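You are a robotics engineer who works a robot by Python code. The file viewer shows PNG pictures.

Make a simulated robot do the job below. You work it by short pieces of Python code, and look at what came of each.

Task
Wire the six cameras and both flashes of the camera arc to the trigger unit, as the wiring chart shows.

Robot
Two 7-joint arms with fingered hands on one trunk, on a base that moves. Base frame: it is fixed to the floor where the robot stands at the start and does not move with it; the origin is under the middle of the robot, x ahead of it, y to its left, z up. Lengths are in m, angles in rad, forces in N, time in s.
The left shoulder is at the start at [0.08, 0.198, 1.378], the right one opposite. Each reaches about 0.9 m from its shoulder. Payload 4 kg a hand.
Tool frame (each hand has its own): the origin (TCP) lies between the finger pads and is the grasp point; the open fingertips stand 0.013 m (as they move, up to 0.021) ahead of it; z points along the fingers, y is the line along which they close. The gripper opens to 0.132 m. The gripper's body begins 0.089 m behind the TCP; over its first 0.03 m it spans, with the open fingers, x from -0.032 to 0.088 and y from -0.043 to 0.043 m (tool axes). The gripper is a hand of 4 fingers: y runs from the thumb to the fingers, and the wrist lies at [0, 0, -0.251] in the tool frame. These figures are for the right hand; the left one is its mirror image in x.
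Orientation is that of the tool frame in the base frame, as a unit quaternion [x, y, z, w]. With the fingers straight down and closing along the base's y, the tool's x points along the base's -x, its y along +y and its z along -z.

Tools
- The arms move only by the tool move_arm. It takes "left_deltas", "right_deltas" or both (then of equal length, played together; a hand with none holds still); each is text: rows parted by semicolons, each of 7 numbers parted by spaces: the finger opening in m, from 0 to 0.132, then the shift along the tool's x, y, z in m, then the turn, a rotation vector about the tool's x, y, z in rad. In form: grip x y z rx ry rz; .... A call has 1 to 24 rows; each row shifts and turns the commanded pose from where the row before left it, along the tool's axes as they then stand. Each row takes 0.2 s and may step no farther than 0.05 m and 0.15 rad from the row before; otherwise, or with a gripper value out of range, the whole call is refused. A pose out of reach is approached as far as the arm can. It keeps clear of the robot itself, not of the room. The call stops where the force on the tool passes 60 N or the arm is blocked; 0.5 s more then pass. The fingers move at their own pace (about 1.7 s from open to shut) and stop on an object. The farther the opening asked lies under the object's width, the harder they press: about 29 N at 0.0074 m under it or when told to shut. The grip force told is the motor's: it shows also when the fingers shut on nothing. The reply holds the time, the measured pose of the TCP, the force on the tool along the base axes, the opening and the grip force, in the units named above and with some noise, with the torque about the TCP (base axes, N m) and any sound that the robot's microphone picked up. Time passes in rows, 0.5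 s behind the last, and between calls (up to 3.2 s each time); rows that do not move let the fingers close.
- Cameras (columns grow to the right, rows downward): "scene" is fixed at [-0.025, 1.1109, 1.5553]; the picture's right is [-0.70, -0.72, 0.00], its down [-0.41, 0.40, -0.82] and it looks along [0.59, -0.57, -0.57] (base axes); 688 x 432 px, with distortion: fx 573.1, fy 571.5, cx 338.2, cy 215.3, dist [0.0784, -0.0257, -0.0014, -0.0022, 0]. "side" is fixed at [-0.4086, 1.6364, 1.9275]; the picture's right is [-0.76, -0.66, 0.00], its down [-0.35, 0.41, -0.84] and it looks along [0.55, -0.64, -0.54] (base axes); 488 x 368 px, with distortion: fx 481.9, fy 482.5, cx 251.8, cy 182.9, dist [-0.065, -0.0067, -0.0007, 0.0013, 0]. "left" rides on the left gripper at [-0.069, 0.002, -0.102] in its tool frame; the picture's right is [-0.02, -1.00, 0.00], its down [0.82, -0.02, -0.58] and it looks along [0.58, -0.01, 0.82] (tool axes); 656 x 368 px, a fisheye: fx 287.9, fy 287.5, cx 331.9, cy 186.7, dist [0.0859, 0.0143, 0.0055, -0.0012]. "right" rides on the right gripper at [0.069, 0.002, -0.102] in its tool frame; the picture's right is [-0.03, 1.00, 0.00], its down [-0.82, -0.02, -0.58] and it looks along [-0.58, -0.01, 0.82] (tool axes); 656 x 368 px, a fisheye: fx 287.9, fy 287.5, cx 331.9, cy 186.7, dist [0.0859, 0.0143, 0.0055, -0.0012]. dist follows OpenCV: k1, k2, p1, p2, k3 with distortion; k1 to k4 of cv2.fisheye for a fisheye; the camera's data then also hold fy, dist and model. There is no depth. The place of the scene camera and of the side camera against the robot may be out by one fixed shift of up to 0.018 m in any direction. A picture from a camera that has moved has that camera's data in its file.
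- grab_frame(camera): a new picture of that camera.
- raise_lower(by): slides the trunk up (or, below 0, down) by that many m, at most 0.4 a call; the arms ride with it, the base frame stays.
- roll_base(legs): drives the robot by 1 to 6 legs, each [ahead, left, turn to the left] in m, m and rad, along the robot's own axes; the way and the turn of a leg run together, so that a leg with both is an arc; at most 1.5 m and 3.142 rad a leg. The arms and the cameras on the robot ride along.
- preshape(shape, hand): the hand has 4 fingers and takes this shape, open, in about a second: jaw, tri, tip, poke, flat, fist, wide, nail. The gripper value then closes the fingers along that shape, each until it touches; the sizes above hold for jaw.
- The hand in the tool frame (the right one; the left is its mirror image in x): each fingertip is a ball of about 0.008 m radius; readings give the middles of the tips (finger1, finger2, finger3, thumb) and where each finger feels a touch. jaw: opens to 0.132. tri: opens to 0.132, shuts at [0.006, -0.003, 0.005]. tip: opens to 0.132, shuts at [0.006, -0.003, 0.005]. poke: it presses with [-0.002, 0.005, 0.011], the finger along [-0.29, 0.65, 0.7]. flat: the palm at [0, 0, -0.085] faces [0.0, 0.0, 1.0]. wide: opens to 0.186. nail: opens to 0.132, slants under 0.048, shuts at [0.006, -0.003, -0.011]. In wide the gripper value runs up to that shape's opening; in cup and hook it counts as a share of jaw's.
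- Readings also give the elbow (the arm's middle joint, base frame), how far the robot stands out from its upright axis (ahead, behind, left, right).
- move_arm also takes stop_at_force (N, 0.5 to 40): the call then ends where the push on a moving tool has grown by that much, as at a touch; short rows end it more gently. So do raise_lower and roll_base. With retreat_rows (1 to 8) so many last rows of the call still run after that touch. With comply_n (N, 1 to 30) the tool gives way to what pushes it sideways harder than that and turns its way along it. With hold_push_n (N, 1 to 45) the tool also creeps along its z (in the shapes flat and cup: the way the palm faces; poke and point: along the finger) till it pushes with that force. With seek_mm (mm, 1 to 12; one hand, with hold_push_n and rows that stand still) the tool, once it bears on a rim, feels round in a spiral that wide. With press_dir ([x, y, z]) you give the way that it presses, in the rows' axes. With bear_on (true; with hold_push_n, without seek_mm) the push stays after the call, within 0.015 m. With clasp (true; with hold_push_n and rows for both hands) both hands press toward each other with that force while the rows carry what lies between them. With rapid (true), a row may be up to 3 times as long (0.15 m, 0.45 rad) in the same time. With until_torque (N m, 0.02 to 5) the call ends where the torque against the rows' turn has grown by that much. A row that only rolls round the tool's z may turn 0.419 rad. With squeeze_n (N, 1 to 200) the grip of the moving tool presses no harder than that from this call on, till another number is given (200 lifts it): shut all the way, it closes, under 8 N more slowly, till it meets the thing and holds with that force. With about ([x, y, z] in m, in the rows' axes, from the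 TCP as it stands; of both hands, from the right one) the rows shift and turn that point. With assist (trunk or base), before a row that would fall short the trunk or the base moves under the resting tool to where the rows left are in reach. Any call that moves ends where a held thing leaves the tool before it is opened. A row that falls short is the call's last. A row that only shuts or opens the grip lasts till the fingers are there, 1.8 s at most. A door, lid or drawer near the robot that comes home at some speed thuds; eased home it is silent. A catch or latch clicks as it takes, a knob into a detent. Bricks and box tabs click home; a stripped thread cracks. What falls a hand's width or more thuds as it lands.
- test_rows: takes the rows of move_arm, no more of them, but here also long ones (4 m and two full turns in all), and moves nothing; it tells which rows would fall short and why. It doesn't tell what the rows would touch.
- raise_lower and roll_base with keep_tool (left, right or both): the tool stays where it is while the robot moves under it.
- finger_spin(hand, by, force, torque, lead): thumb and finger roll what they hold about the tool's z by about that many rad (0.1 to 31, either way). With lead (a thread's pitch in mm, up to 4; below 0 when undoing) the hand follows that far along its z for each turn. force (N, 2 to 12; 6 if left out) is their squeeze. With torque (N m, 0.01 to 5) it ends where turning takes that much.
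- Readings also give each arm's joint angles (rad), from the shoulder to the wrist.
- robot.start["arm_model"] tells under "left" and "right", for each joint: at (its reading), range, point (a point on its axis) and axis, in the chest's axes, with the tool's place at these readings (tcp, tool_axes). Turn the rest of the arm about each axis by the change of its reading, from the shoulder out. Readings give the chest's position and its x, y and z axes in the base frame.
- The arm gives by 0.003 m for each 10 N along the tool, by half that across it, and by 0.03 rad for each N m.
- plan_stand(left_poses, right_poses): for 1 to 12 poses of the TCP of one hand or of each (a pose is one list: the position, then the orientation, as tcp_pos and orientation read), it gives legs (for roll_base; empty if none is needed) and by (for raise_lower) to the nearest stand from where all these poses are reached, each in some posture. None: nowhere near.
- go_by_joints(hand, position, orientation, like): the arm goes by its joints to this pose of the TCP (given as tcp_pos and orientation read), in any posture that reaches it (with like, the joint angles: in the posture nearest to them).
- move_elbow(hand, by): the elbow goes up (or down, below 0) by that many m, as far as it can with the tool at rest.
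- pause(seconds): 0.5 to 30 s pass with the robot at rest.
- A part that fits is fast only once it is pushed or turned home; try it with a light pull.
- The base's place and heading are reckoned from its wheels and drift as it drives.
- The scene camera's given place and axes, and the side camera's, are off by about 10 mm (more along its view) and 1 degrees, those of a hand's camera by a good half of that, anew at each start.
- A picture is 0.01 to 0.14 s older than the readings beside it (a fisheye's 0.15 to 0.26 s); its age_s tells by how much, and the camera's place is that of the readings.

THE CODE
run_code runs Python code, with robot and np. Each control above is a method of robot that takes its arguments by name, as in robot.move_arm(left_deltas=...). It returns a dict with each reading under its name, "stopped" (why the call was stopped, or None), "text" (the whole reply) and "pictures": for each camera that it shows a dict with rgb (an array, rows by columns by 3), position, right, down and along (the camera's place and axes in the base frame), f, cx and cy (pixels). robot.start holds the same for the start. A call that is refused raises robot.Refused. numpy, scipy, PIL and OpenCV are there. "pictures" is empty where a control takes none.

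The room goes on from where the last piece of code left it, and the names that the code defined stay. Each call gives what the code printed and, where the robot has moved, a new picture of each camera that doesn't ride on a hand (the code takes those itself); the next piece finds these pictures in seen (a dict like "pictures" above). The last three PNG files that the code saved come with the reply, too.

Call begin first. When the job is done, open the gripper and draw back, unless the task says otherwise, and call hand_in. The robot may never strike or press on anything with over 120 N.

Request:
begin()

```text
The code runs in /workdir/runs/start0.
t: 0.0
left_tcp_pos: [0.4015, 0.2873, 0.9867]
left_orientation: [0.0, 1.0, 0.001, 0.0]
left_wrist_force: [0.8, -0.5, 0.7]
left_moment: [-0.01, -0.02, 0.03]
left_gripper_width: 0.132
left_finger_force: 0.1
left_shape: jaw
left_fingertips: [[-0.018, 0.074, 0.0051], [0.0178, 0.0743, 0.006], [0.0183, -0.0742, 0.0043], [-0.0181, -0.0739, 0.0043]]
left_joint angles: [0.271, -0.679, 1.449, 1.204, 1.063, -2.601, 2.363]
left_elbow: [0.1173, 0.2099, 1.1527]
right_tcp_pos: [0.3154, -0.0367, 1.0272]
right_orientation: [0.0, 1.0, 0.0, -0.001]
right_wrist_force: [-0.2, -0.1, -0.1]
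right_moment: [-0.02, 0.04, -0.04]
right_gripper_width: 0.1324
right_finger_force: 0.0
right_shape: jaw
right_fingertips: [[0.0178, 0.0742, 0.0043], [-0.0177, 0.0737, 0.0046], [-0.0183, -0.0739, 0.0061], [0.0184, -0.0749, 0.0049]]
right_joint angles: [-0.6, -0.923, 1.592, 1.391, 1.847, 2.861, 0.876]
right_elbow: [0.0809, -0.1996, 1.1661]
trunk travel left (down, up): [-0.787, 0.053]
robot x, y, heading: [-0.0035, 0.0016, -0.004]
stands out: [0.496, 0.275, 0.37, 0.354]
chest position: [0.0011, 0.0, 1.377]
chest axes: [[1.0, 0.0, -0.001], [0.0, 1.0, -0.0004], [0.001, 0.0004, 1.0]]
at 0 s; pictures: scene, side
```

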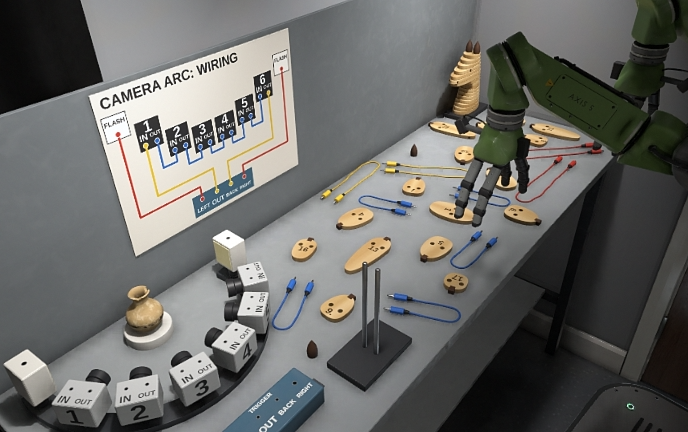

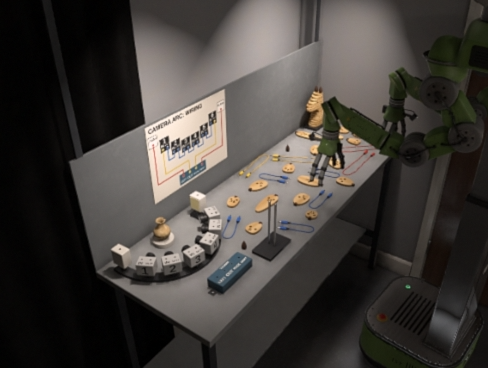

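```python
import cv2, json
from PIL import Image
print(robot.start.keys())
for k,v in robot.start.items():
    if k not in('pictures','text'): print(k, v)
print(robot.start['pictures'].keys())
for c in ['scene','left','right','side']:
    r=robot.grab_frame(camera=c)
    print(r.keys())
    p=r['pictures'][c]
    print({k:v for k,v in p.items() if k!='rgb'})
    Image.fromarray(p['rgb']).save(f'{c}.png')
im=Image.open('scene.png'); im.resize((688*2,432*2),Image.LANCZOS).save('s2.png')
Image.open('left.png').resize((656*2,368*2),Image.LANCZOS).save('l2.png')
Image.open('right.png').resize((656*2,368*2),Image.LANCZOS).save('r2.png')
```

```text
dict_keys(['stopped', 'text', 't', 'left_tcp_pos', 'left_orientation', 'left_wrist_force', 'left_moment', 'left_gripper_width', 'left_finger_force', 'left_shape', 'left_fingertips', 'left_joint angles', 'left_elbow', 'right_tcp_pos', 'right_orientation', 'right_wrist_force', 'right_moment', 'right_gripper_width', 'right_finger_force', 'right_shape', 'right_fingertips', 'right_joint angles', 'right_elbow', 'trunk travel left (down, up)', 'robot x, y, heading', 'stands out', 'chest position', 'chest axes', 'pictures', 'arm_model'])
stopped None
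t 0.0
left_tcp_pos [0.4015, 0.2873, 0.9867]
left_orientation [0.0, 1.0, 0.001, 0.0]
left_wrist_force [0.8, -0.5, 0.7]
left_moment [-0.01, -0.02, 0.03]
left_gripper_width 0.132
left_finger_force 0.1
left_shape jaw
left_fingertips [[-0.018, 0.074, 0.0051], [0.0178, 0.0743, 0.006], [0.0183, -0.0742, 0.0043], [-0.0181, -0.0739, 0.0043]]
left_joint angles [0.271, -0.679, 1.449, 1.204, 1.063, -2.601, 2.363]
left_elbow [0.1173, 0.2099, 1.1527]
right_tcp_pos [0.3154, -0.0367, 1.0272]
right_orientation [0.0, 1.0, 0.0, -0.001]
right_wrist_force [-0.2, -0.1, -0.1]
right_moment [-0.02, 0.04, -0.04]
right_gripper_width 0.1324
right_finger_force 0.0
right_shape jaw
right_fingertips [[0.0178, 0.0742, 0.0043], [-0.0177, 0.0737, 0.0046], [-0.0183, -0.0739, 0.0061], [0.0184, -0.0749, 0.0049]]
right_joint angles [-0.6, -0.923, 1.592, 1.391, 1.847, 2.861, 0.876]
right_elbow [0.0809, -0.1996, 1.1661]
trunk travel left (down, up) [-0.787, 0.053]
robot x, y, heading [-0.0035, 0.0016, -0.004]
stands out [0.496, 0.275, 0.37, 0.354]
chest position [0.0011, 0.0, 1.377]
chest axes [[1.0, 0.0, -0.001], [0.0, 1.0, -0.0004], [0.001, 0.0004, 1.0]]
arm_model {'left': {'at': [0.27018, -0.67858, 1.44932, 1.2048, 1.06291, -2.60002, 2.3637], 'range': [[-1.8675, 1.8675], [-1.15192, 2.16421], [-0.45379, 1.65806], [0.03491, 2.56563], [-2.86234, 2.86234], [-2.86234, 2.86234], [-3.00197, 3.00197]], 'point': [[0.0785, 0.197, 0.1003], [0.0786, 0.197, 0.0003], [-0.0228, 0.169, -0.1306], [0.115, 0.2071, -0.2258], [0.2151, 0.2348, -0.2204], [0.3988, 0.2857, -0.1385], [0.399, 0.2858, -0.2085]], 'axis': [[-0.001, -0.0004, 1.0], [0.2668, -0.9637, -0.0001], [0.2668, -0.9637, -0.0001], [0.2668, -0.9637, -0.0001], [-0.8855, -0.2451, -0.3947], [-0.6184, -0.6082, 0.4978], [-0.0022, -0.0017, 1.0]], 'slides': [False, False, False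, False, False, False, False], 'tcp': [0.3994, 0.2861, -0.3898], 'tool_axes': [[-1.0, 0.0006, -0.0022], [0.0006, 1.0, 0.0017], [0.0022, 0.0017, -1.0]]}, 'right': {'at': [-0.59987, -0.92345, 1.59261, 1.3912, 1.84691, 2.86007, 0.87598], 'range': [[-1.8675, 1.8675], [-1.15192, 2.16421], [-0.45379, 1.65806], [0.03491, 2.56563], [-2.86234, 2.86234], [-2.86234, 2.86234], [-3.00197, 3.00197]], 'point': [[0.0785, -0.1981, 0.1002], [0.0786, -0.198, 0.0001], [-0.0318, -0.2736, -0.1013], [0.0776, -0.1988, -0.2105], [0.1627, -0.1406, -0.1963], [0.3137, -0.0373, -0.0986], [0.3138, -0.0372, -0.1686]], 'axis': [[0.001, 0.0004, -1.0], [0.5646, -0.8254, 0.0003], [0.5646, -0.8254, 0.0003], [0.5646, -0.8254, 0.0003], [0.728, 0.4981, 0.4711], [0.5549, 0.6654, -0.4993], [0.001, 0.0004, -1.0]], 'slides': [False, False, False, False, False, False, False], 'tcp': [0.314, -0.0372, -0.3499], 'tool_axes': [[-1.0, 0.0, -0.001], [0.0, 1.0, 0.0004], [0.001, 0.0004, -1.0]]}}
dict_keys(['scene', 'right', 'left', 'side'])
dict_keys(['stopped', 'text', 'taken', 'pictures'])
{'position': array([-0.025 ,  1.1109,  1.5553]), 'right': array([-0.6951, -0.7189,  0.    ]), 'down': array([-0.4133,  0.3996, -0.8182]), 'along': array([ 0.5882, -0.5688, -0.5749]), 'f': 573.1, 'cx': 338.2, 'cy': 215.3, 'fy': 571.5, 'dist': array([ 0.0784, -0.0257, -0.0014, -0.0022,  0.    ]), 'model': 'radial', 'age_s': 0.1}
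dict_keys(['stopped', 'text', 'taken', 'pictures'])
{'position': array([0.4715, 0.2887, 1.0877]), 'right': array([ 0.0253, -0.9997, -0.0022]), 'down': array([-0.8157, -0.022 ,  0.578 ]), 'along': array([-0.5778, -0.0129, -0.8161]), 'f': 287.9, 'cx': 331.9, 'cy': 186.7, 'fy': 287.5, 'dist': array([ 0.0859,  0.0143,  0.0055, -0.0012]), 'model': 'fisheye', 'age_s': 0.183}
dict_keys(['stopped', 'text', 'taken', 'pictures'])
{'position': array([ 0.2473, -0.0348,  1.1279]), 'right': array([ 2.470e-02,  9.997e-01, -8.000e-04]), 'down': array([ 0.8161, -0.0197,  0.5776]), 'along': array([ 0.5774, -0.0148, -0.8164]), 'f': 287.9, 'cx': 331.9, 'cy': 186.7, 'fy': 287.5, 'dist': array([ 0.0859,  0.0143,  0.0055, -0.0012]), 'model': 'fisheye', 'age_s': 0.231}
dict_keys(['stopped', 'text', 'taken', 'pictures'])
{'position': array([-0.4086,  1.6364,  1.9275]), 'right': array([-0.7555, -0.6552,  0.    ]), 'down': array([-0.3537,  0.4079, -0.8417]), 'along': array([ 0.5515, -0.6359, -0.5399]), 'f': 481.9, 'cx': 251.8, 'cy': 182.9, 'fy': 482.5, 'dist': array([-0.065 , -0.0067, -0.0007,  0.0013,  0.    ]), 'model': 'radial', 'age_s': 0.12}
at 0 s; pictures: s2.png, l2.png, r2.png
```

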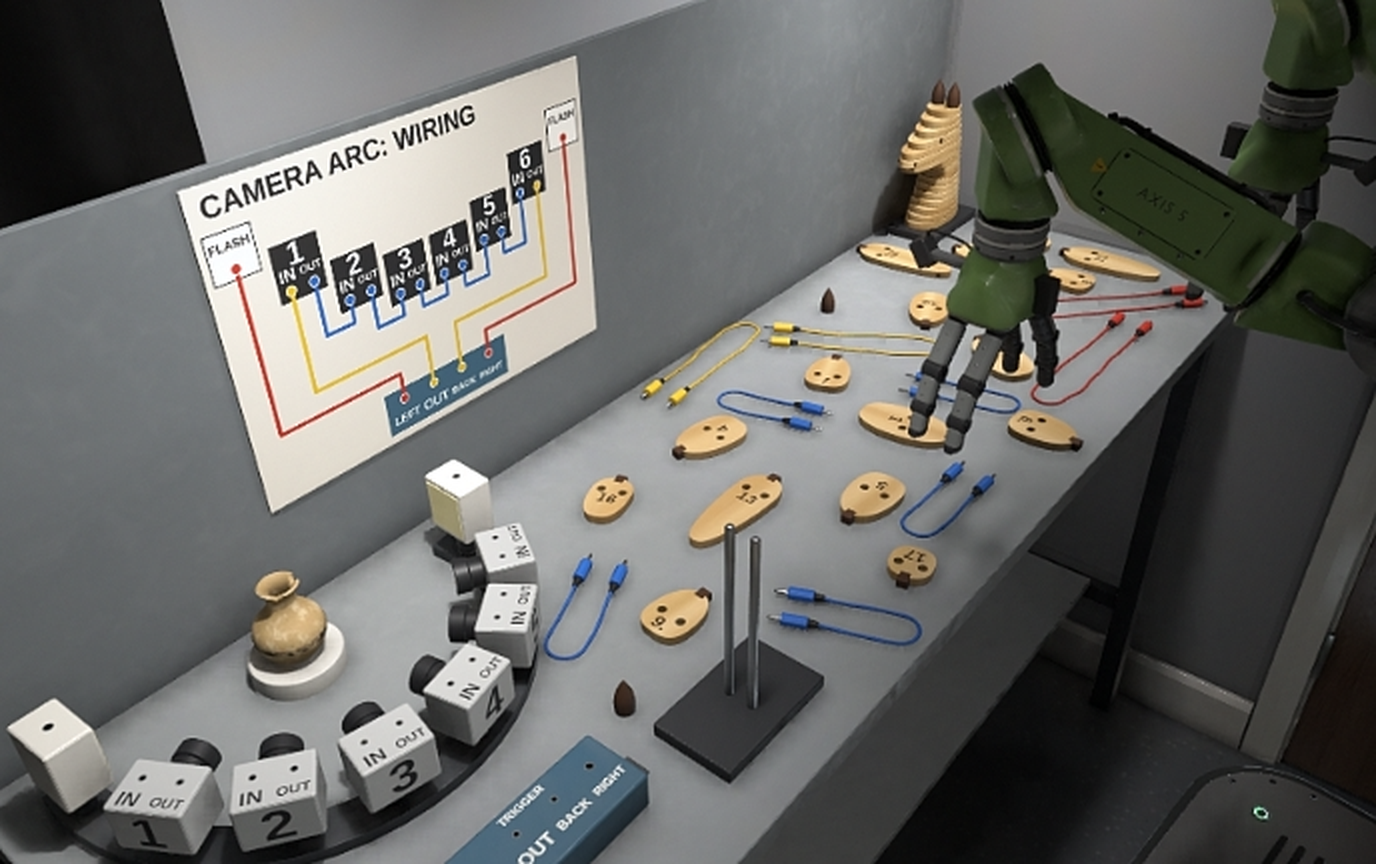

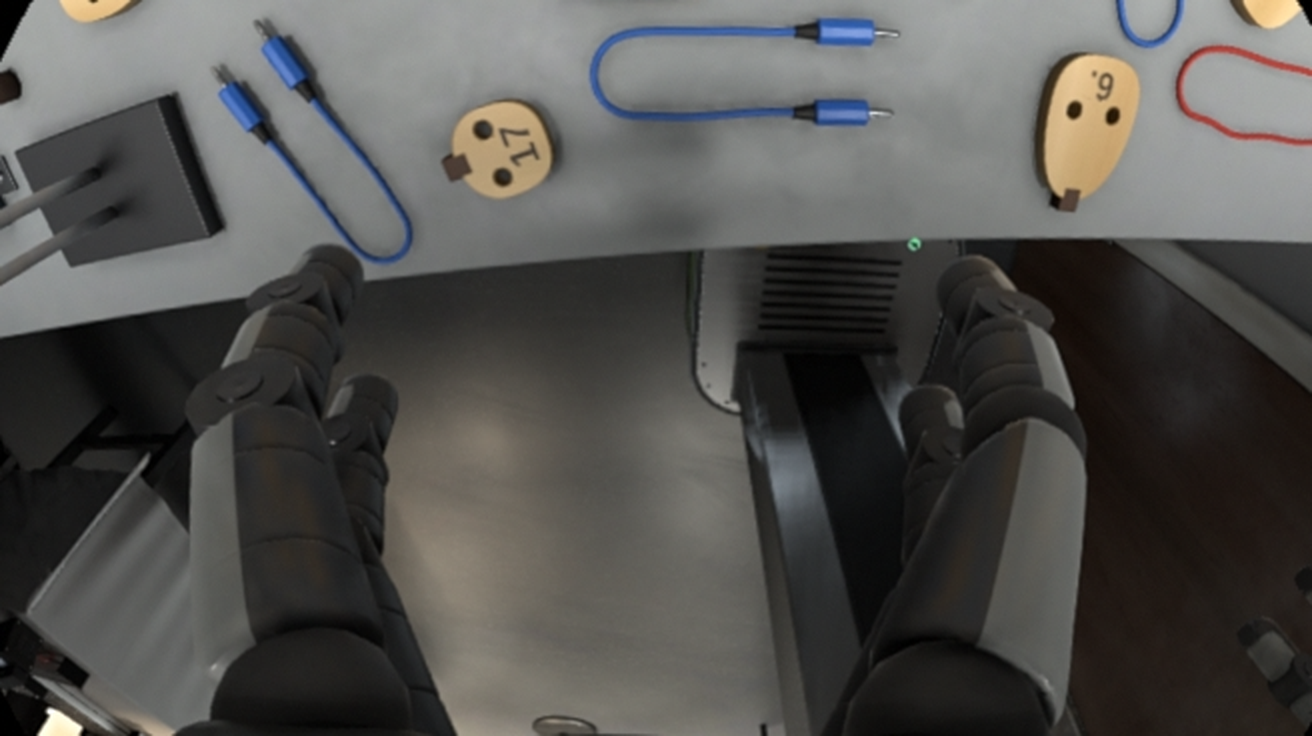

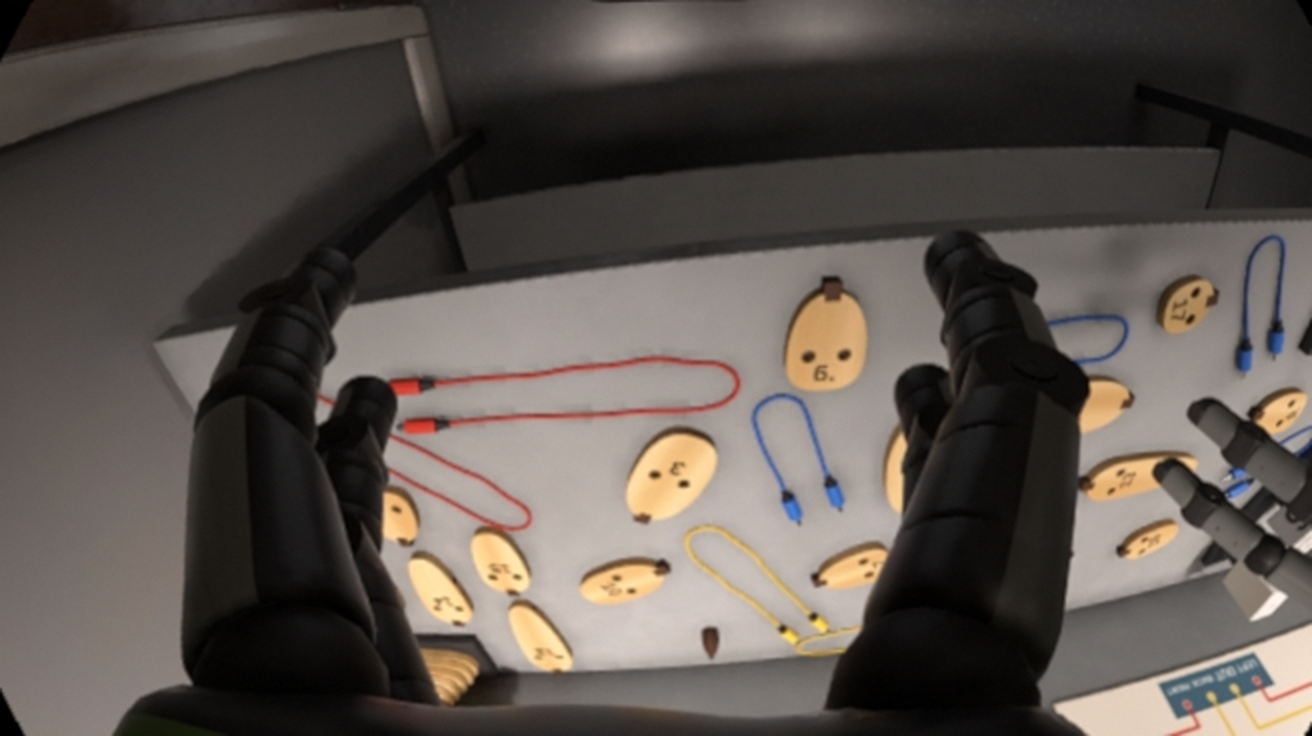

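```python
lib = r'''
import numpy as np, cv2, time
from PIL import Image, ImageDraw
from scipy.spatial.transform import Rotation as Rot
np.set_printoptions(precision=4, suppress=True, linewidth=160)
def Kmat(p): return np.array([[p['f'],0,p['cx']],[0,p.get('fy',p['f']),p['cy']],[0,0,1.]])
def camR(p): return np.array([p['right'],p['down'],p['along']]).T
def ray_c(p,uv):
    uv=np.array(uv,float).reshape(-1,2)
    if p.get('model')=='fisheye':
        x=(uv[:,0]-p['cx'])/p['f']; y=(uv[:,1]-p['cy'])/p['fy']
        rd=np.hypot(x,y); th=rd.copy(); k=p['dist']
        for i in range(20):
            f=th*(1+k[0]*th**2+k[1]*th**4+k[2]*th**6+k[3]*th**8)-rd
            df=1+3*k[0]*th**2+5*k[1]*th**4+7*k[2]*th**6+9*k[3]*th**8
            th=th-f/df
        s=np.sin(th)/np.maximum(rd,1e-9)
        return np.stack([x*s,y*s,np.cos(th)],1)
    n=cv2.undistortPoints(uv.reshape(-1,1,2),Kmat(p),np.array(p['dist'],float)).reshape(-1,2)
    d=np.c_[n,np.ones(len(n))]
    return d/np.linalg.norm(d,axis=1,keepdims=True)
def ray(p,uv):
    d=ray_c(p,uv)@camR(p).T
    return d[0] if np.ndim(uv)==1 else d
def proj_c(p,c):
    if p.get('model')=='fisheye':
        r=np.hypot(c[:,0],c[:,1]); th=np.arctan2(r,c[:,2]); k=p['dist']
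        rd=th*(1+k[0]*th**2+k[1]*th**4+k[2]*th**6+k[3]*th**8)
        s=rd/np.maximum(r,1e-12)
        return np.stack([p['cx']+p['f']*c[:,0]*s,p['cy']+p['fy']*c[:,1]*s],1)
    x=c[:,0]/c[:,2]; y=c[:,1]/c[:,2]; k1,k2,p1,p2,k3=p['dist']; r2=x*x+y*y
    a=1+k1*r2+k2*r2**2+k3*r2**3
    xd=x*a+2*p1*x*y+p2*(r2+2*x*x); yd=y*a+p1*(r2+2*y*y)+2*p2*x*y
    return np.stack([p['cx']+p['f']*xd,p['cy']+p['fy']*yd],1)
def proj(p,X):
    X=np.array(X,float); c=(X.reshape(-1,3)-p['position'])@camR(p)
    uv=proj_c(p,c)
    return uv[0] if X.ndim==1 else uv
def onz(p,uv,z):
    d=np.atleast_2d(ray(p,uv)); o=np.array(p['position'])
    X=o+d*((z-o[2])/d[:,2])[:,None]
    return X[0] if np.ndim(uv)==1 else X
def tri(obs):
    A=np.zeros((3,3)); b=np.zeros(3)
    for p,uv in obs:
        d=ray(p,uv); M=np.eye(3)-np.outer(d,d); A+=M; b+=M@np.array(p['position'])
    X=np.linalg.solve(A,b)
    return X,[float(np.round(np.linalg.norm(proj(p,X)-np.array(uv)),2)) for p,uv in obs]
def crop(p,box,s,name,grid=None,pts=None,gain=1.0):
    rgb=p['rgb'] if isinstance(p,dict) else p
    if gain!=1.0: rgb=(255*(rgb/255.)**(1/gain)).astype(np.uint8)
    x0,y0,x1,y1=[int(v) for v in box]
    im=Image.fromarray(rgb).crop((x0,y0,x1,y1)).resize((int((x1-x0)*s),int((y1-y0)*s)),Image.BICUBIC)
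    d=ImageDraw.Draw(im)
    if grid:
        for x in range((x0//grid+1)*grid,x1,grid):
            X=(x-x0+.5)*s; d.line([X,0,X,8],fill=(0,255,0)); d.text((X+2,8),str(x),fill=(0,255,0))
        for y in range((y0//grid+1)*grid,y1,grid):
            Y=(y-y0+.5)*s; d.line([0,Y,8,Y],fill=(0,255,0)); d.text((10,Y-5),str(y),fill=(0,255,0))
    if pts is not None:
        for u,v in pts:
            X=(u-x0+.5)*s; Y=(v-y0+.5)*s
            d.line([X-5,Y,X+5,Y],fill=(255,0,255)); d.line([X,Y-5,X,Y+5],fill=(255,0,255))
    if name: im.save(name)
    return im
def ortho(p,xr,yr,z,res=0.001,name=None,grid=0.05,pts=None,gain=1.0):
    # top view: picture up = +x, left = +y
    xs=np.arange(xr[1],xr[0],-res); ys=np.arange(yr[1],yr[0],-res)
    XX,YY=np.meshgrid(xs,ys,indexing='ij')
    P=np.stack([XX.ravel(),YY.ravel(),np.full(XX.size,z)],1)
    uv=proj(p,P); c=(P-p['position'])@camR(p); uv[c[:,2]<0.3*np.linalg.norm(c,axis=1)]=-10
    m=uv.reshape(len(xs),len(ys),2).astype(np.float32)
    o=cv2.remap(p['rgb'],m[...,0],m[...,1],cv2.INTER_CUBIC)
    if gain!=1.0: o=(255*(o/255.)**(1/gain)).astype(np.uint8)
    im=Image.fromarray(o); d=ImageDraw.Draw(im)
    if grid:
        for x in np.arange(np.ceil(xr[0]/grid)*grid,xr[1],grid):
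            Y=(xr[1]-x)/res; d.line([0,Y,8,Y],fill=(0,255,0)); d.text((10,Y-5),'%.3f'%x,fill=(0,255,0))
            for y in np.arange(np.ceil(yr[0]/grid)*grid,yr[1],grid):
                X=(yr[1]-y)/res; d.point([X,Y],fill=(0,255,0)); d.line([X-1,Y,X+1,Y],fill=(0,255,0)); d.line([X,Y-1,X,Y+1],fill=(0,255,0))
        for y in np.arange(np.ceil(yr[0]/grid)*grid,yr[1],grid):
            X=(yr[1]-y)/res; d.line([X,0,X,8],fill=(0,255,0)); d.text((X+2,8),'%.3f'%y,fill=(0,255,0))
    if pts is not None:
        for q in pts:
            X=(yr[1]-q[1])/res; Y=(xr[1]-q[0])/res
            d.line([X-5,Y,X+5,Y],fill=(255,0,255)); d.line([X,Y-5,X,Y+5],fill=(255,0,255))
    if name: im.save(name)
    return im
'''
open('lib.py','w').write(lib); exec(lib)
P0={c:robot.grab_frame(camera=c)['pictures'][c] for c in ['scene','left','right','side']}
crop(P0['scene'],(80,20,310,265),5,'chart.png')
# slice 17 hole, slice 6 holes
print(tri([(P0['left'],(1074/2,110/2)),(P0['right'],(844/2,354/2))]))
print(tri([(P0['left'],(1112/2,116/2)),(P0['right'],(808/2,357/2))]))
print(tri([(P0['left'],(845/2,32/2)),(P0['scene'],(953/2,472/2))]))
print(tri([(P0['left'],(238/2,105/2)),(P0['scene'],(795/2,621/2)),(P0['right'],(1275/2,340/2))]))
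```

```text
(array([0.45  , 0.0807, 0.8172]), [4.15, 3.14])
(array([0.4511, 0.0562, 0.8179]), [4.31, 3.36])
(array([0.4705, 0.2116, 0.8117]), [6.49, 2.82])
(array([0.4453, 0.5044, 0.809 ]), [6.99, 0.55, 4.16])
at 0 s; pictures: chart.png
```

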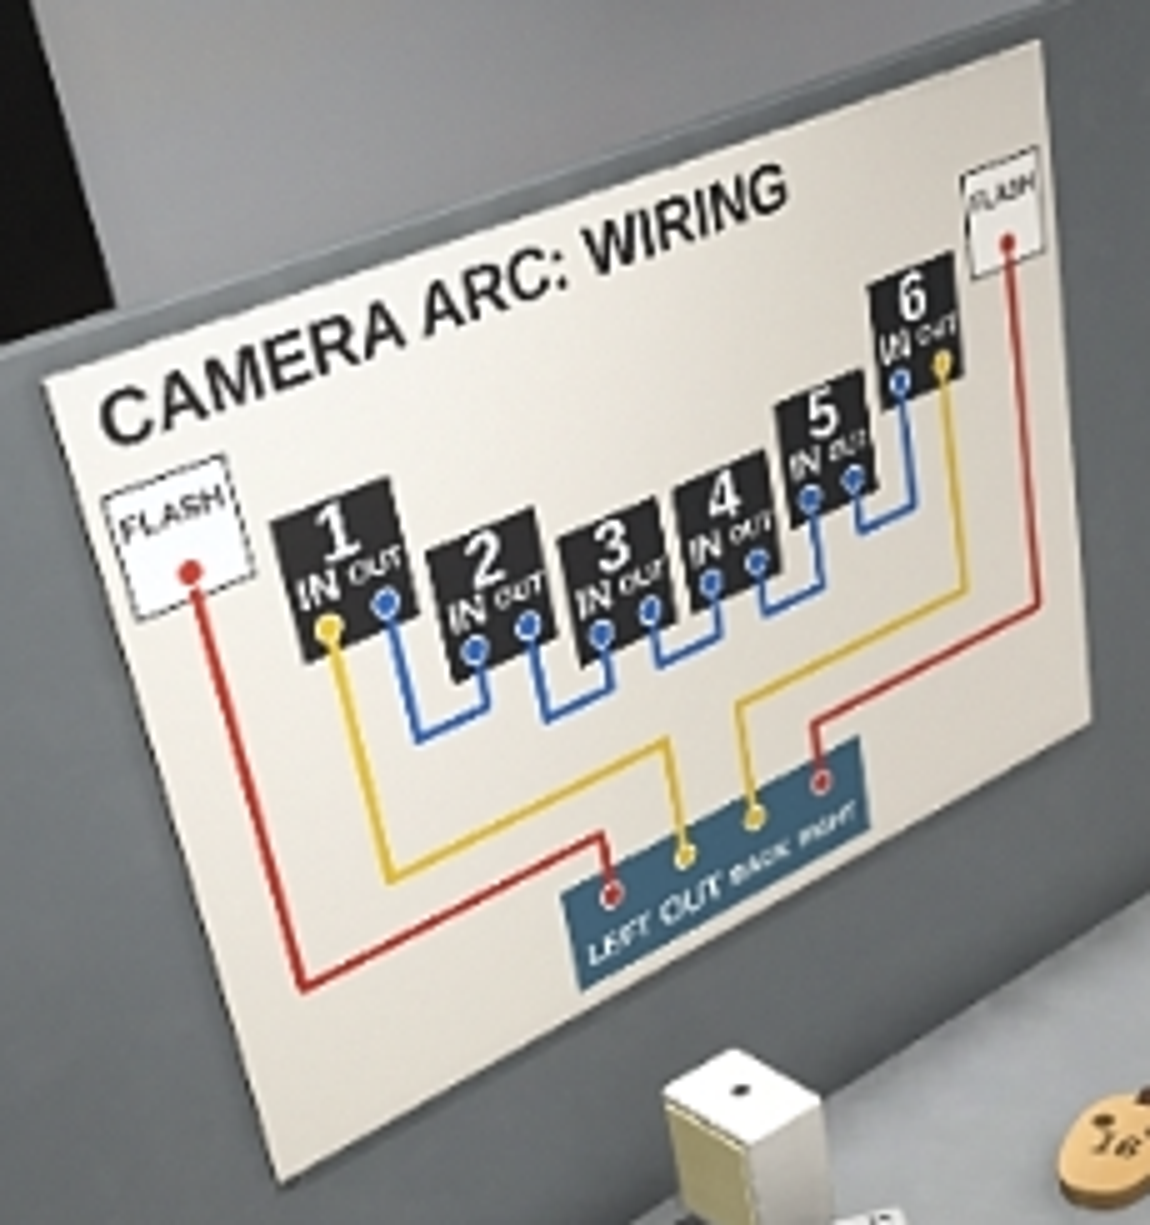

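```python
ortho(P0['scene'],(0.3,0.95),(-0.7,1.2),0.805,res=0.0012,name='o1.png',grid=0.1)
ortho(P0['side'],(0.3,0.95),(-0.7,1.2),0.805,res=0.0012,name='o2.png',grid=0.1,gain=1.3)
ortho(P0['right'],(0.3,0.95),(-0.7,1.2),0.805,res=0.0012,name='o3.png',grid=0.1)
```

```text
at 0 s; pictures: o1.png, o2.png, o3.png
```

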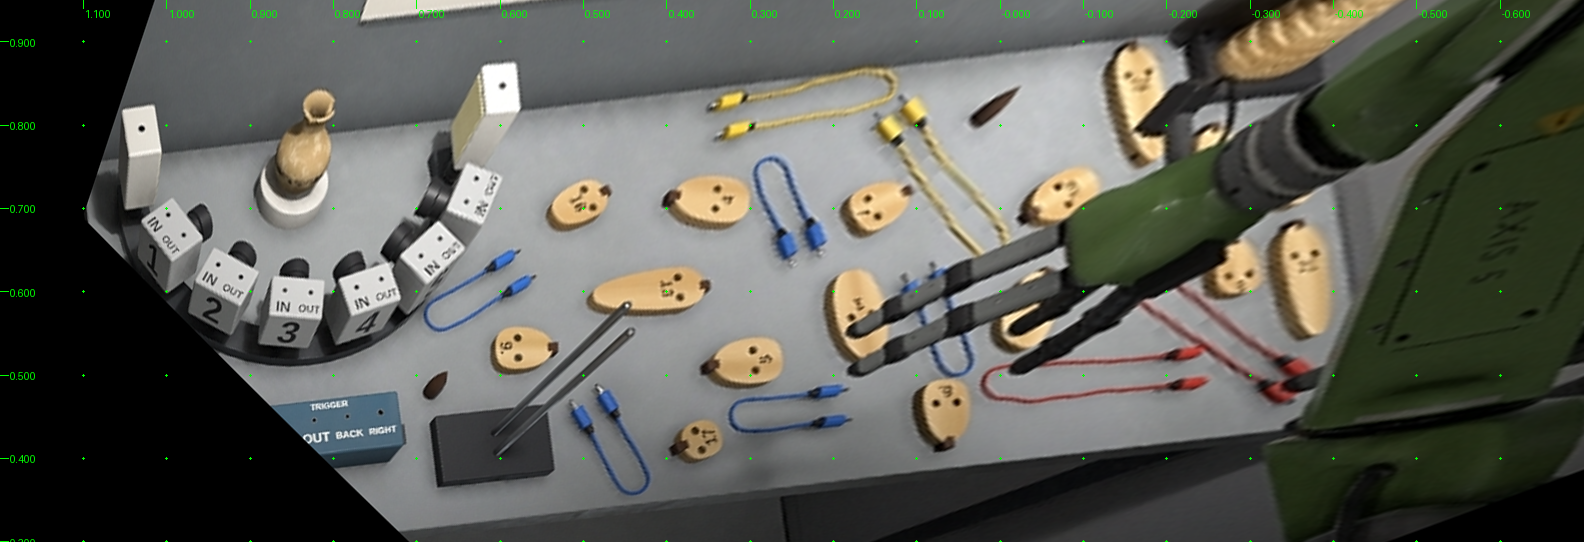

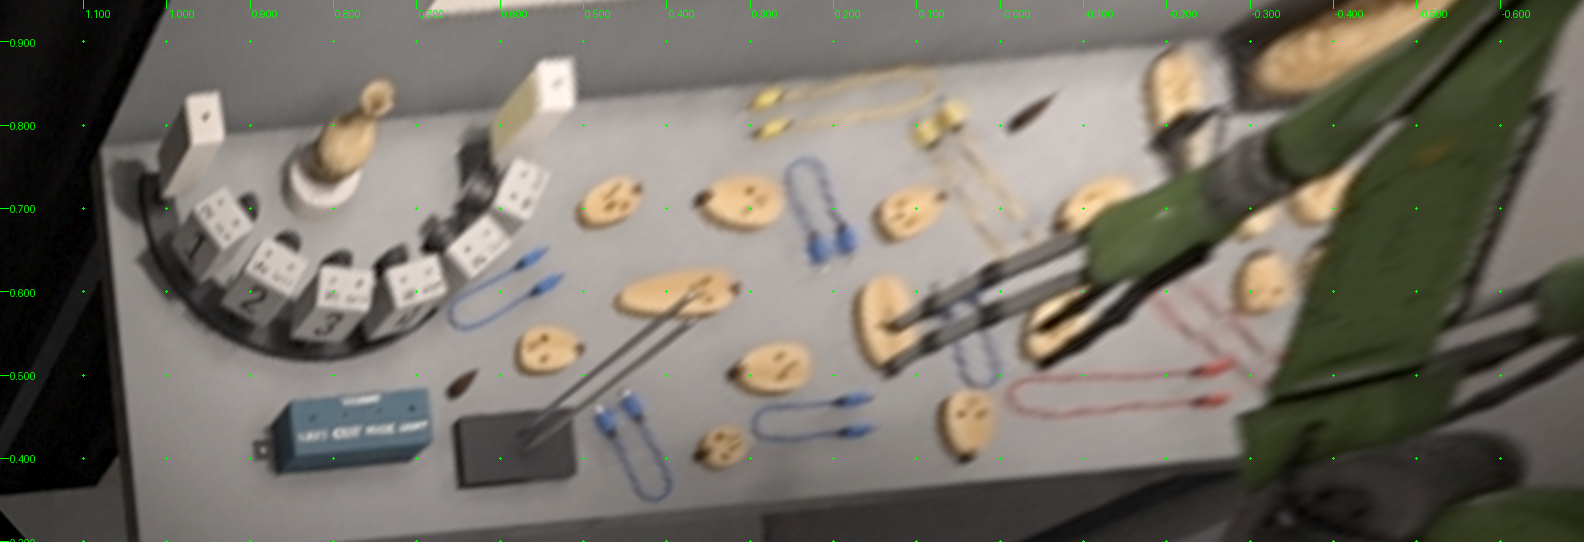

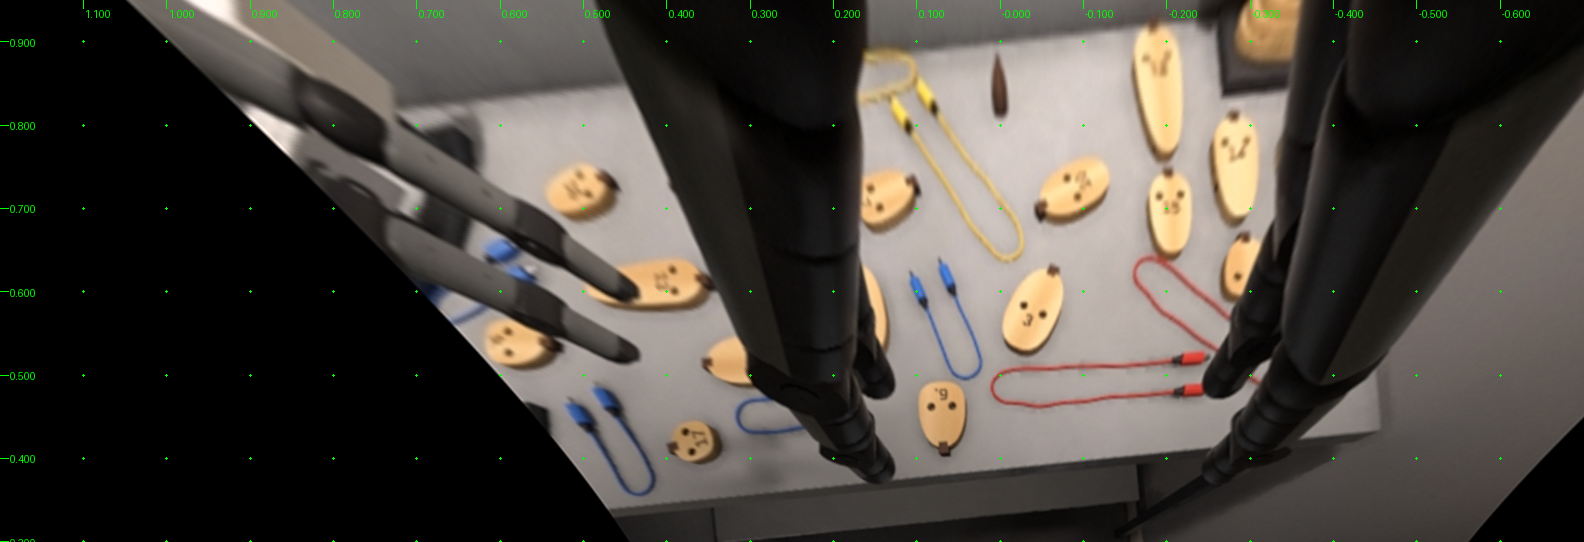

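```python
lib2 = r'''
S=dict(robot.start) if 'S' not in globals() else S
GR={'left':0.132,'right':0.132} if 'GR' not in globals() else GR
def upd(r):
    global S
    if 'left_tcp_pos' in r: S={**S,**{k:v for k,v in r.items() if k!='pictures'}}
    return r
def pose(h,r=None):
    r=r or S
    return np.array(r[h+'_tcp_pos'],float), Rot.from_quat(r[h+'_orientation']).as_matrix()
def rv(R): return Rot.from_matrix(R).as_rotvec()
def Rv(v): return Rot.from_rotvec(v).as_matrix()
def quat(R): return [float(x) for x in Rot.from_matrix(R).as_quat()]
def fmt(rows): return '; '.join(' '.join('%.6f'%v for v in r) for r in rows)
def rows_between(p0,R0,p1,R1,g,ds=0.03,da=0.12,n=None,about=None):
    w=rv(R0.T@R1); a=np.zeros(3) if about is None else np.array(about)
    q0=p0+R0@a; q1=p1+R1@a
    if n is None: n=max(1,int(np.ceil((np.linalg.norm(q1-q0)+np.linalg.norm(a)*np.linalg.norm(w))/ds)),int(np.ceil(np.linalg.norm(w)/da)))
    rows=[]; pp=p0; Rp=R0
    for i in range(1,n+1):
        s=i/n; R=R0@Rv(w*s); p=q0+(q1-q0)*s-R@a
        rows.append([g,*(Rp.T@(p-pp)),*(w/n)]); pp=p; Rp=R
    return rows
def status(h,r=None):
    r=r or S
    p,R=pose(h,r)
    print(h,'t',r['t'],'p',p,'z',R[:,2].round(3),'y',R[:,1].round(3),'F',r[h+'_wrist_force'],'w',r[h+'_gripper_width'],'ff',r[h+'_finger_force'],'stop',r.get('stopped'))
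def extra(r):
    known=('t:','left_','right_','trunk','robot x','stands','chest')
    for l in r['text'].split('\n'):
        if l.strip() and not l.startswith(known): print('   >>',l)
def play(h,rows,quiet=False,**kw):
    for i in range(0,len(rows),24):
        r=upd(robot.move_arm(**{h+'_deltas':fmt(rows[i:i+24])},**kw))
        GR[h]=rows[min(i+23,len(rows)-1)][0]
        if not quiet: extra(r)
        if r['stopped']:
            if not quiet: print('STOPPED',r['stopped'])
            break
    return r
def goto(h,p=None,R=None,g=None,ds=0.03,da=0.12,fix=0,quiet=False,about=None,**kw):
    p0,R0=pose(h); p=p0 if p is None else np.array(p,float); R=R0 if R is None else R
    g=GR[h] if g is None else g
    r=play(h,rows_between(p0,R0,p,R,g,ds,da,about=about),quiet=quiet,**kw)
    for i in range(fix):
        if r['stopped']: break
        p0,R0=pose(h)
        if np.linalg.norm(p-p0)>0.0007 or np.linalg.norm(rv(R0.T@R))>0.006:
            r=play(h,rows_between(p0,R0,p,R,g,ds,da),quiet=quiet,**kw)
    p0,R0=pose(h)
    if not quiet or np.linalg.norm(p-p0)>0.005: print(h,'err',(p0-p).round(4),'ang %.3f'%np.linalg.norm(rv(R0.T@R)),'F',S[h+'_wrist_force'],'w',S[h+'_gripper_width'])
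    return r
def grip(h,g,n=1,**kw):
    return play(h,[[g,0,0,0,0,0,0]]*n,**kw)
def shot(c,name=None,s=2,gain=1.0):
    p=robot.grab_frame(camera=c)['pictures'][c]
    if name:
        H,W=p['rgb'].shape[:2]; crop(p,(0,0,W,H),s,name,grid=50,gain=gain)
    return p
def test(h,p,R,g=None):
    p0,R0=pose(h); g=GR[h] if g is None else g
    w=rv(R0.T@R)
    rows=rows_between(p0,R0,np.array(p,float),R,g,n=8)
    return robot.test_rows(**{h+'_deltas':fmt(rows)})
'''
open('lib2.py','w').write(lib2); exec(lib2)
ims=[]
for sh in ['tip','tri','nail']:
    r=upd(robot.preshape(shape=sh,hand='left')); GR['left']=0.132
    print(sh,'open',r['left_gripper_width'],r['left_fingertips'])
    for g in [0.03,0.013]:
        r=grip('left',g); print(g,r['left_gripper_width'],r['left_fingertips'])
    a=shot('left'); b=shot('scene'); c=shot('right')
    im=Image.new('RGB',(656+400+400,400))
    im.paste(Image.fromarray(a['rgb']),(0,0))
    im.paste(crop(b,(430,110,563,243),3,None,gain=1.5),(656,0))
    im.paste(crop(c,(556,180,656,280),4,None,gain=1.5),(1056,0))
    im.save(sh+'.png')
print(r['text'])
```

```text
tip open 0.132 [[-0.018, 0.074, 0.0051], [0.0178, 0.0743, 0.006], [0.0183, -0.0742, 0.0043], [-0.0181, -0.0739, 0.0043]]
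   >> left joints allow a turn about the tool's z of: [5.585, -0.175]
0.03 0.0304 [[-0.0186, 0.0221, 0.0047], [0.0183, 0.0221, 0.0046], [0.0182, -0.0218, 0.0045], [-0.0179, -0.0224, 0.0054]]
   >> left joints allow a turn about the tool's z of: [5.585, -0.175]
0.013 0.0134 [[-0.0179, 0.0134, 0.0046], [0.0176, 0.0127, 0.0048], [0.0184, -0.0125, 0.0048], [-0.0185, -0.0134, 0.0044]]
tri open 0.1246 [[-0.0177, 0.0714, 0.0069], [0.0179, 0.0731, 0.0054], [0.0176, -0.0726, 0.0068], [-0.0179, -0.0731, 0.0057]]
   >> left joints allow a turn about the tool's z of: [5.585, -0.175]
0.03 0.0285 [[-0.0183, 0.0211, 0.0049], [0.0183, 0.0207, 0.0047], [0.0169, -0.0224, 0.0057], [-0.0183, -0.0226, 0.005]]
   >> left joints allow a turn about the tool's z of: [5.585, -0.175]
0.013 0.0129 [[-0.0182, 0.0125, 0.0049], [0.0182, 0.0128, 0.0053], [0.0186, -0.0127, 0.0049], [-0.0182, -0.0139, 0.0044]]
nail open 0.1235 [[-0.0174, 0.0733, 0.0057], [0.018, 0.0729, 0.006], [0.0178, -0.073, 0.006], [-0.0178, -0.0733, 0.005]]
   >> left joints allow a turn about the tool's z of: [5.585, -0.175]
0.03 0.0314 [[-0.0186, 0.023, -0.011], [0.0175, 0.023, -0.0105], [0.018, -0.0231, -0.0109], [-0.0179, -0.0248, -0.0104]]
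   >> left joints allow a turn about the tool's z of: [5.585, -0.175]
0.013 0.0113 [[-0.018, 0.0122, -0.0116], [0.018, 0.0128, -0.0119], [0.0178, -0.0121, -0.0125], [-0.0187, -0.0136, -0.0114]]
t: 14.2
left_tcp_pos: [0.3999, 0.2863, 0.9872]
left_orientation: [0.0, 1.0, 0.0, 0.0]
left_wrist_force: [-0.3, -0.3, -0.5]
left_mean force: [-0.07, -0.18, 0.12]
left_moment: [0.05, -0.03, 0.03]
left_gripper_width: 0.0113
left_finger_force: 0.1
left_shape: nail
left_fingertips: [[-0.018, 0.0122, -0.0116], [0.018, 0.0128, -0.0119], [0.0178, -0.0121, -0.0125], [-0.0187, -0.0136, -0.0114]]
left_joint angles: [0.271, -0.686, 1.457, 1.206, 1.066, -2.604, 2.367]
left_elbow: [0.115, 0.205, 1.1512]
right_tcp_pos: [0.3153, -0.0368, 1.0273]
right_orientation: [0.0, 1.0, 0.0, -0.001]
right_wrist_force: [0.0, 0.0, -0.4]
right_mean force: [0.01, 0.06, 0.07]
right_moment: [0.0, -0.01, 0.03]
right_gripper_width: 0.1324
right_finger_force: 0.1
right_shape: jaw
right_fingertips: [[0.0178, 0.0742, 0.0043], [-0.0177, 0.0737, 0.0046], [-0.0183, -0.0739, 0.0061], [0.0184, -0.0749, 0.0049]]
right_joint angles: [-0.6, -0.925, 1.595, 1.389, 1.847, 2.861, 0.874]
right_elbow: [0.0809, -0.1996, 1.1661]
left joints allow a turn about the tool's z of: [5.585, -0.175]
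trunk travel left (down, up): [-0.787, 0.053]
robot x, y, heading: [-0.0035, 0.0016, -0.004]
stands out: [0.495, 0.275, 0.352, 0.354]
chest position: [0.001, 0.0, 1.377]
chest axes: [[1.0, 0.0, -0.001], [0.0, 1.0, -0.0004], [0.001, 0.0004, 1.0]]
at 14 s; pictures: scene, side, tip.png, tri.png, nail.png
```

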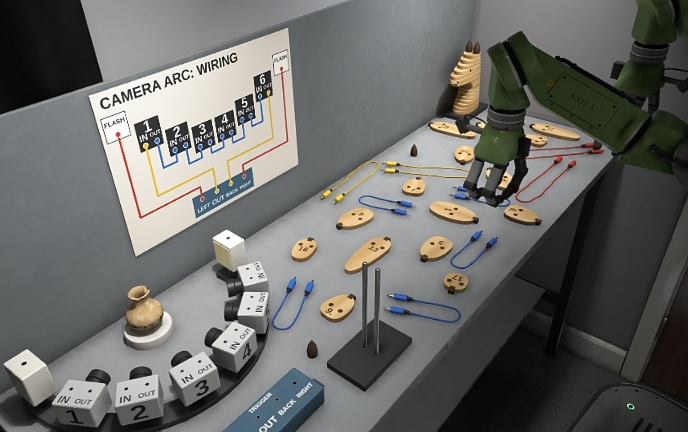

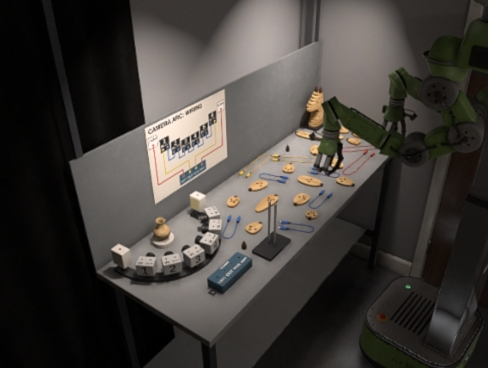

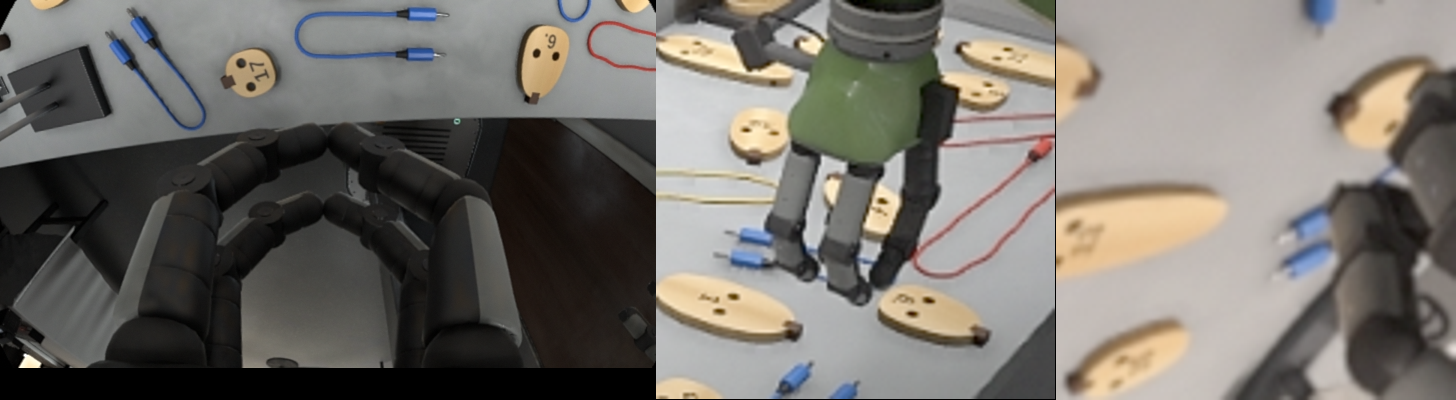

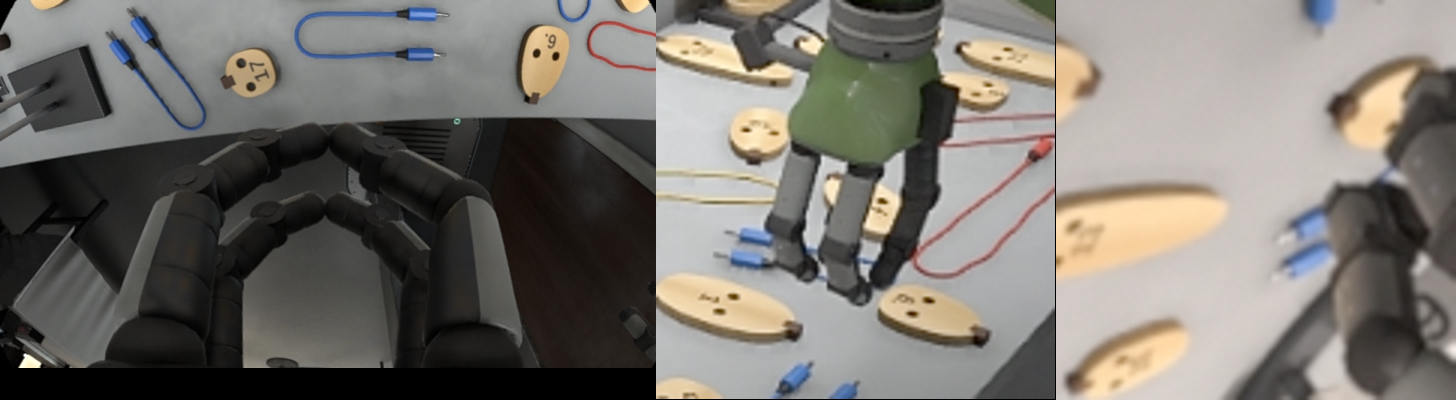

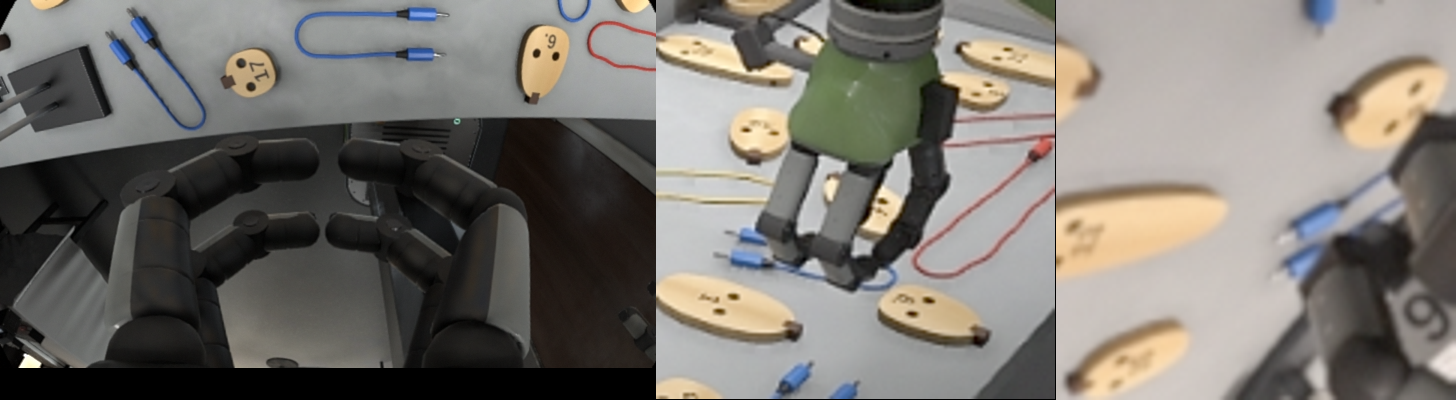

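```python
lib3 = r'''
from scipy.optimize import least_squares
AM=robot.start['arm_model']
def chest(r=None):
    r=r or S
    A=np.array(r['chest axes'],float).T
    u,s,vt=np.linalg.svd(A)
    return np.array(r['chest position'],float),u@vt
def _rot(a,t):
    c,s=np.cos(t),np.sin(t); x,y,z=a; C=1-c
    return np.array([[c+x*x*C,x*y*C-z*s,x*z*C+y*s],[y*x*C+z*s,c+y*y*C,y*z*C-x*s],[z*x*C-y*s,z*y*C+x*s,c+z*z*C]])
_AM={}
for h in AM:
    m=AM[h]; ax=np.array(m['axis'],float); ax/=np.linalg.norm(ax,axis=1,keepdims=True)
    u,s,vt=np.linalg.svd(np.array(m['tool_axes'],float).T)
    _AM[h]=(np.array(m['at']),np.array(m['point']),ax,np.array(m['tcp']),u@vt,np.array(m['range']))
def fk(h,q,ch=None):
    at,pt,ax,tcp,TA,rg=_AM[h]
    R=np.eye(3); t=np.zeros(3); pts=[]; axs=[]
    for i in range(7):
        pts.append(R@pt[i]+t); axs.append(R@ax[i])
        Ri=_rot(ax[i],q[i]-at[i]); t=t+R@(pt[i]-Ri@pt[i]); R=R@Ri
    p=R@tcp+t; Rt=R@TA; pts=np.array(pts); axs=np.array(axs)
    if ch is not None:
        c,A=ch; return A@p+c,A@Rt,pts@A.T+c,axs@A.T
    return p,Rt,pts,axs
def ik(h,p,R,q0,ch,it=60,margin=0.04):
    rg=_AM[h][5]; q=np.array(q0,float); lo=rg[:,0]+margin; hi=rg[:,1]-margin
    for k in range(it):
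        pp,RR,pts,axs=fk(h,q,ch)
        e=np.r_[p-pp,0.3*rv(R@RR.T)]
        if np.linalg.norm(e)<2e-4: return q,np.linalg.norm(e)
        J=np.r_[np.cross(axs,pp-pts).T,0.3*axs.T]
        act=np.ones(7)
        for _ in range(3):
            Ja=J*act; dq=Ja.T@np.linalg.solve(Ja@Ja.T+2e-4*np.eye(6),e)
            bad=((q<=lo+1e-6)&(dq<0))|((q>=hi-1e-6)&(dq>0))
            if not bad.any(): break
            act[bad]=0
        m=np.abs(dq).max()
        if m>0.4: dq*=0.4/m
        q=np.clip(q+dq,lo,hi)
    return q,np.linalg.norm(e)
def ik_all(h,p,R,ch,n=30,seed=0,margin=0.04):
    rg=_AM[h][5]; rs=np.random.RandomState(seed); out=[]
    for k in range(n):
        q0=rg[:,0]+(rg[:,1]-rg[:,0])*rs.uniform(0.1,0.9,7)
        q,e=ik(h,p,R,q0,ch,margin=margin)
        if e<5e-4: out.append(q)
    return out
def jq(h): return np.array(S[h+'_joint angles'],float)
def Rtool(zdir,ydir):
    z=np.array(zdir,float); z/=np.linalg.norm(z); y=np.array(ydir,float); y-=z*(y@z); y/=np.linalg.norm(y)
    return np.array([np.cross(y,z),y,z]).T
CS={'left':-1.,'right':1.}
def Rcam(h,az,lean):
    # camera side of the hand toward azimuth az (deg); wrist leans toward the camera side by lean (deg; below 0: away)
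    a=np.radians(az); l=np.radians(lean); c=np.array([np.cos(a),np.sin(a),0]); up=np.array([0,0,1.])
    z=-up*np.cos(l)-c*np.sin(l); cs=c*np.cos(l)-up*np.sin(l); x=CS[h]*cs
    return np.array([x,np.cross(z,x),z]).T
'''
open('lib3.py','w').write(lib3); exec(lib3)
for h in ['left','right']:
    p,R,pts,axs=fk(h,jq(h),chest()); print(p,pose(h)[0],rv(R.T@pose(h)[1])); print(pts)
r=upd(robot.preshape(shape='jaw',hand='left')); GR['left']=0.132
r=grip('left',0.014,n=3); print(r['left_fingertips'],r['left_gripper_width'])
a=shot('left'); 
pt,Rt=pose('left'); tips=np.array(r['left_fingertips'])@Rt.T+pt
crop(a,(130,90,530,300),3.5,'a.png',grid=50,pts=proj(a,tips),gain=1.8)
b=shot('side'); crop(b,(200,0,488,368),3,'b.png',gain=1.8)
```

```text
[0.3988 0.2859 0.9879] [0.3999 0.2863 0.9872] [0.0014 0.001  0.0003]
[[ 0.0796  0.197   1.4771]
 [ 0.0796  0.197   1.3771]
 [-0.0228  0.1686  1.2471]
 [ 0.1149  0.2068  1.1518]
 [ 0.2149  0.2346  1.1573]
 [ 0.3986  0.2856  1.2392]
 [ 0.3987  0.2857  1.1692]]
[ 0.3143 -0.0373  1.0267] [ 0.3153 -0.0368  1.0273] [-0.0002  0.0002  0.0017]
[[ 0.0796 -0.1981  1.4772]
 [ 0.0796 -0.198   1.3771]
 [-0.031  -0.2737  1.276 ]
 [ 0.0783 -0.1989  1.1668]
 [ 0.1635 -0.1407  1.1808]
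 [ 0.3147 -0.0373  1.278 ]
 [ 0.3146 -0.0372  1.208 ]]
   >> left joints allow a turn about the tool's z of: [5.585, -0.175]
[[-0.017, 0.0147, 0.0061], [0.018, 0.0162, 0.0048], [0.0184, -0.0144, 0.005], [-0.0185, -0.015, 0.005]] 0.014
at 18 s; pictures: scene, side, a.png, b.png
```

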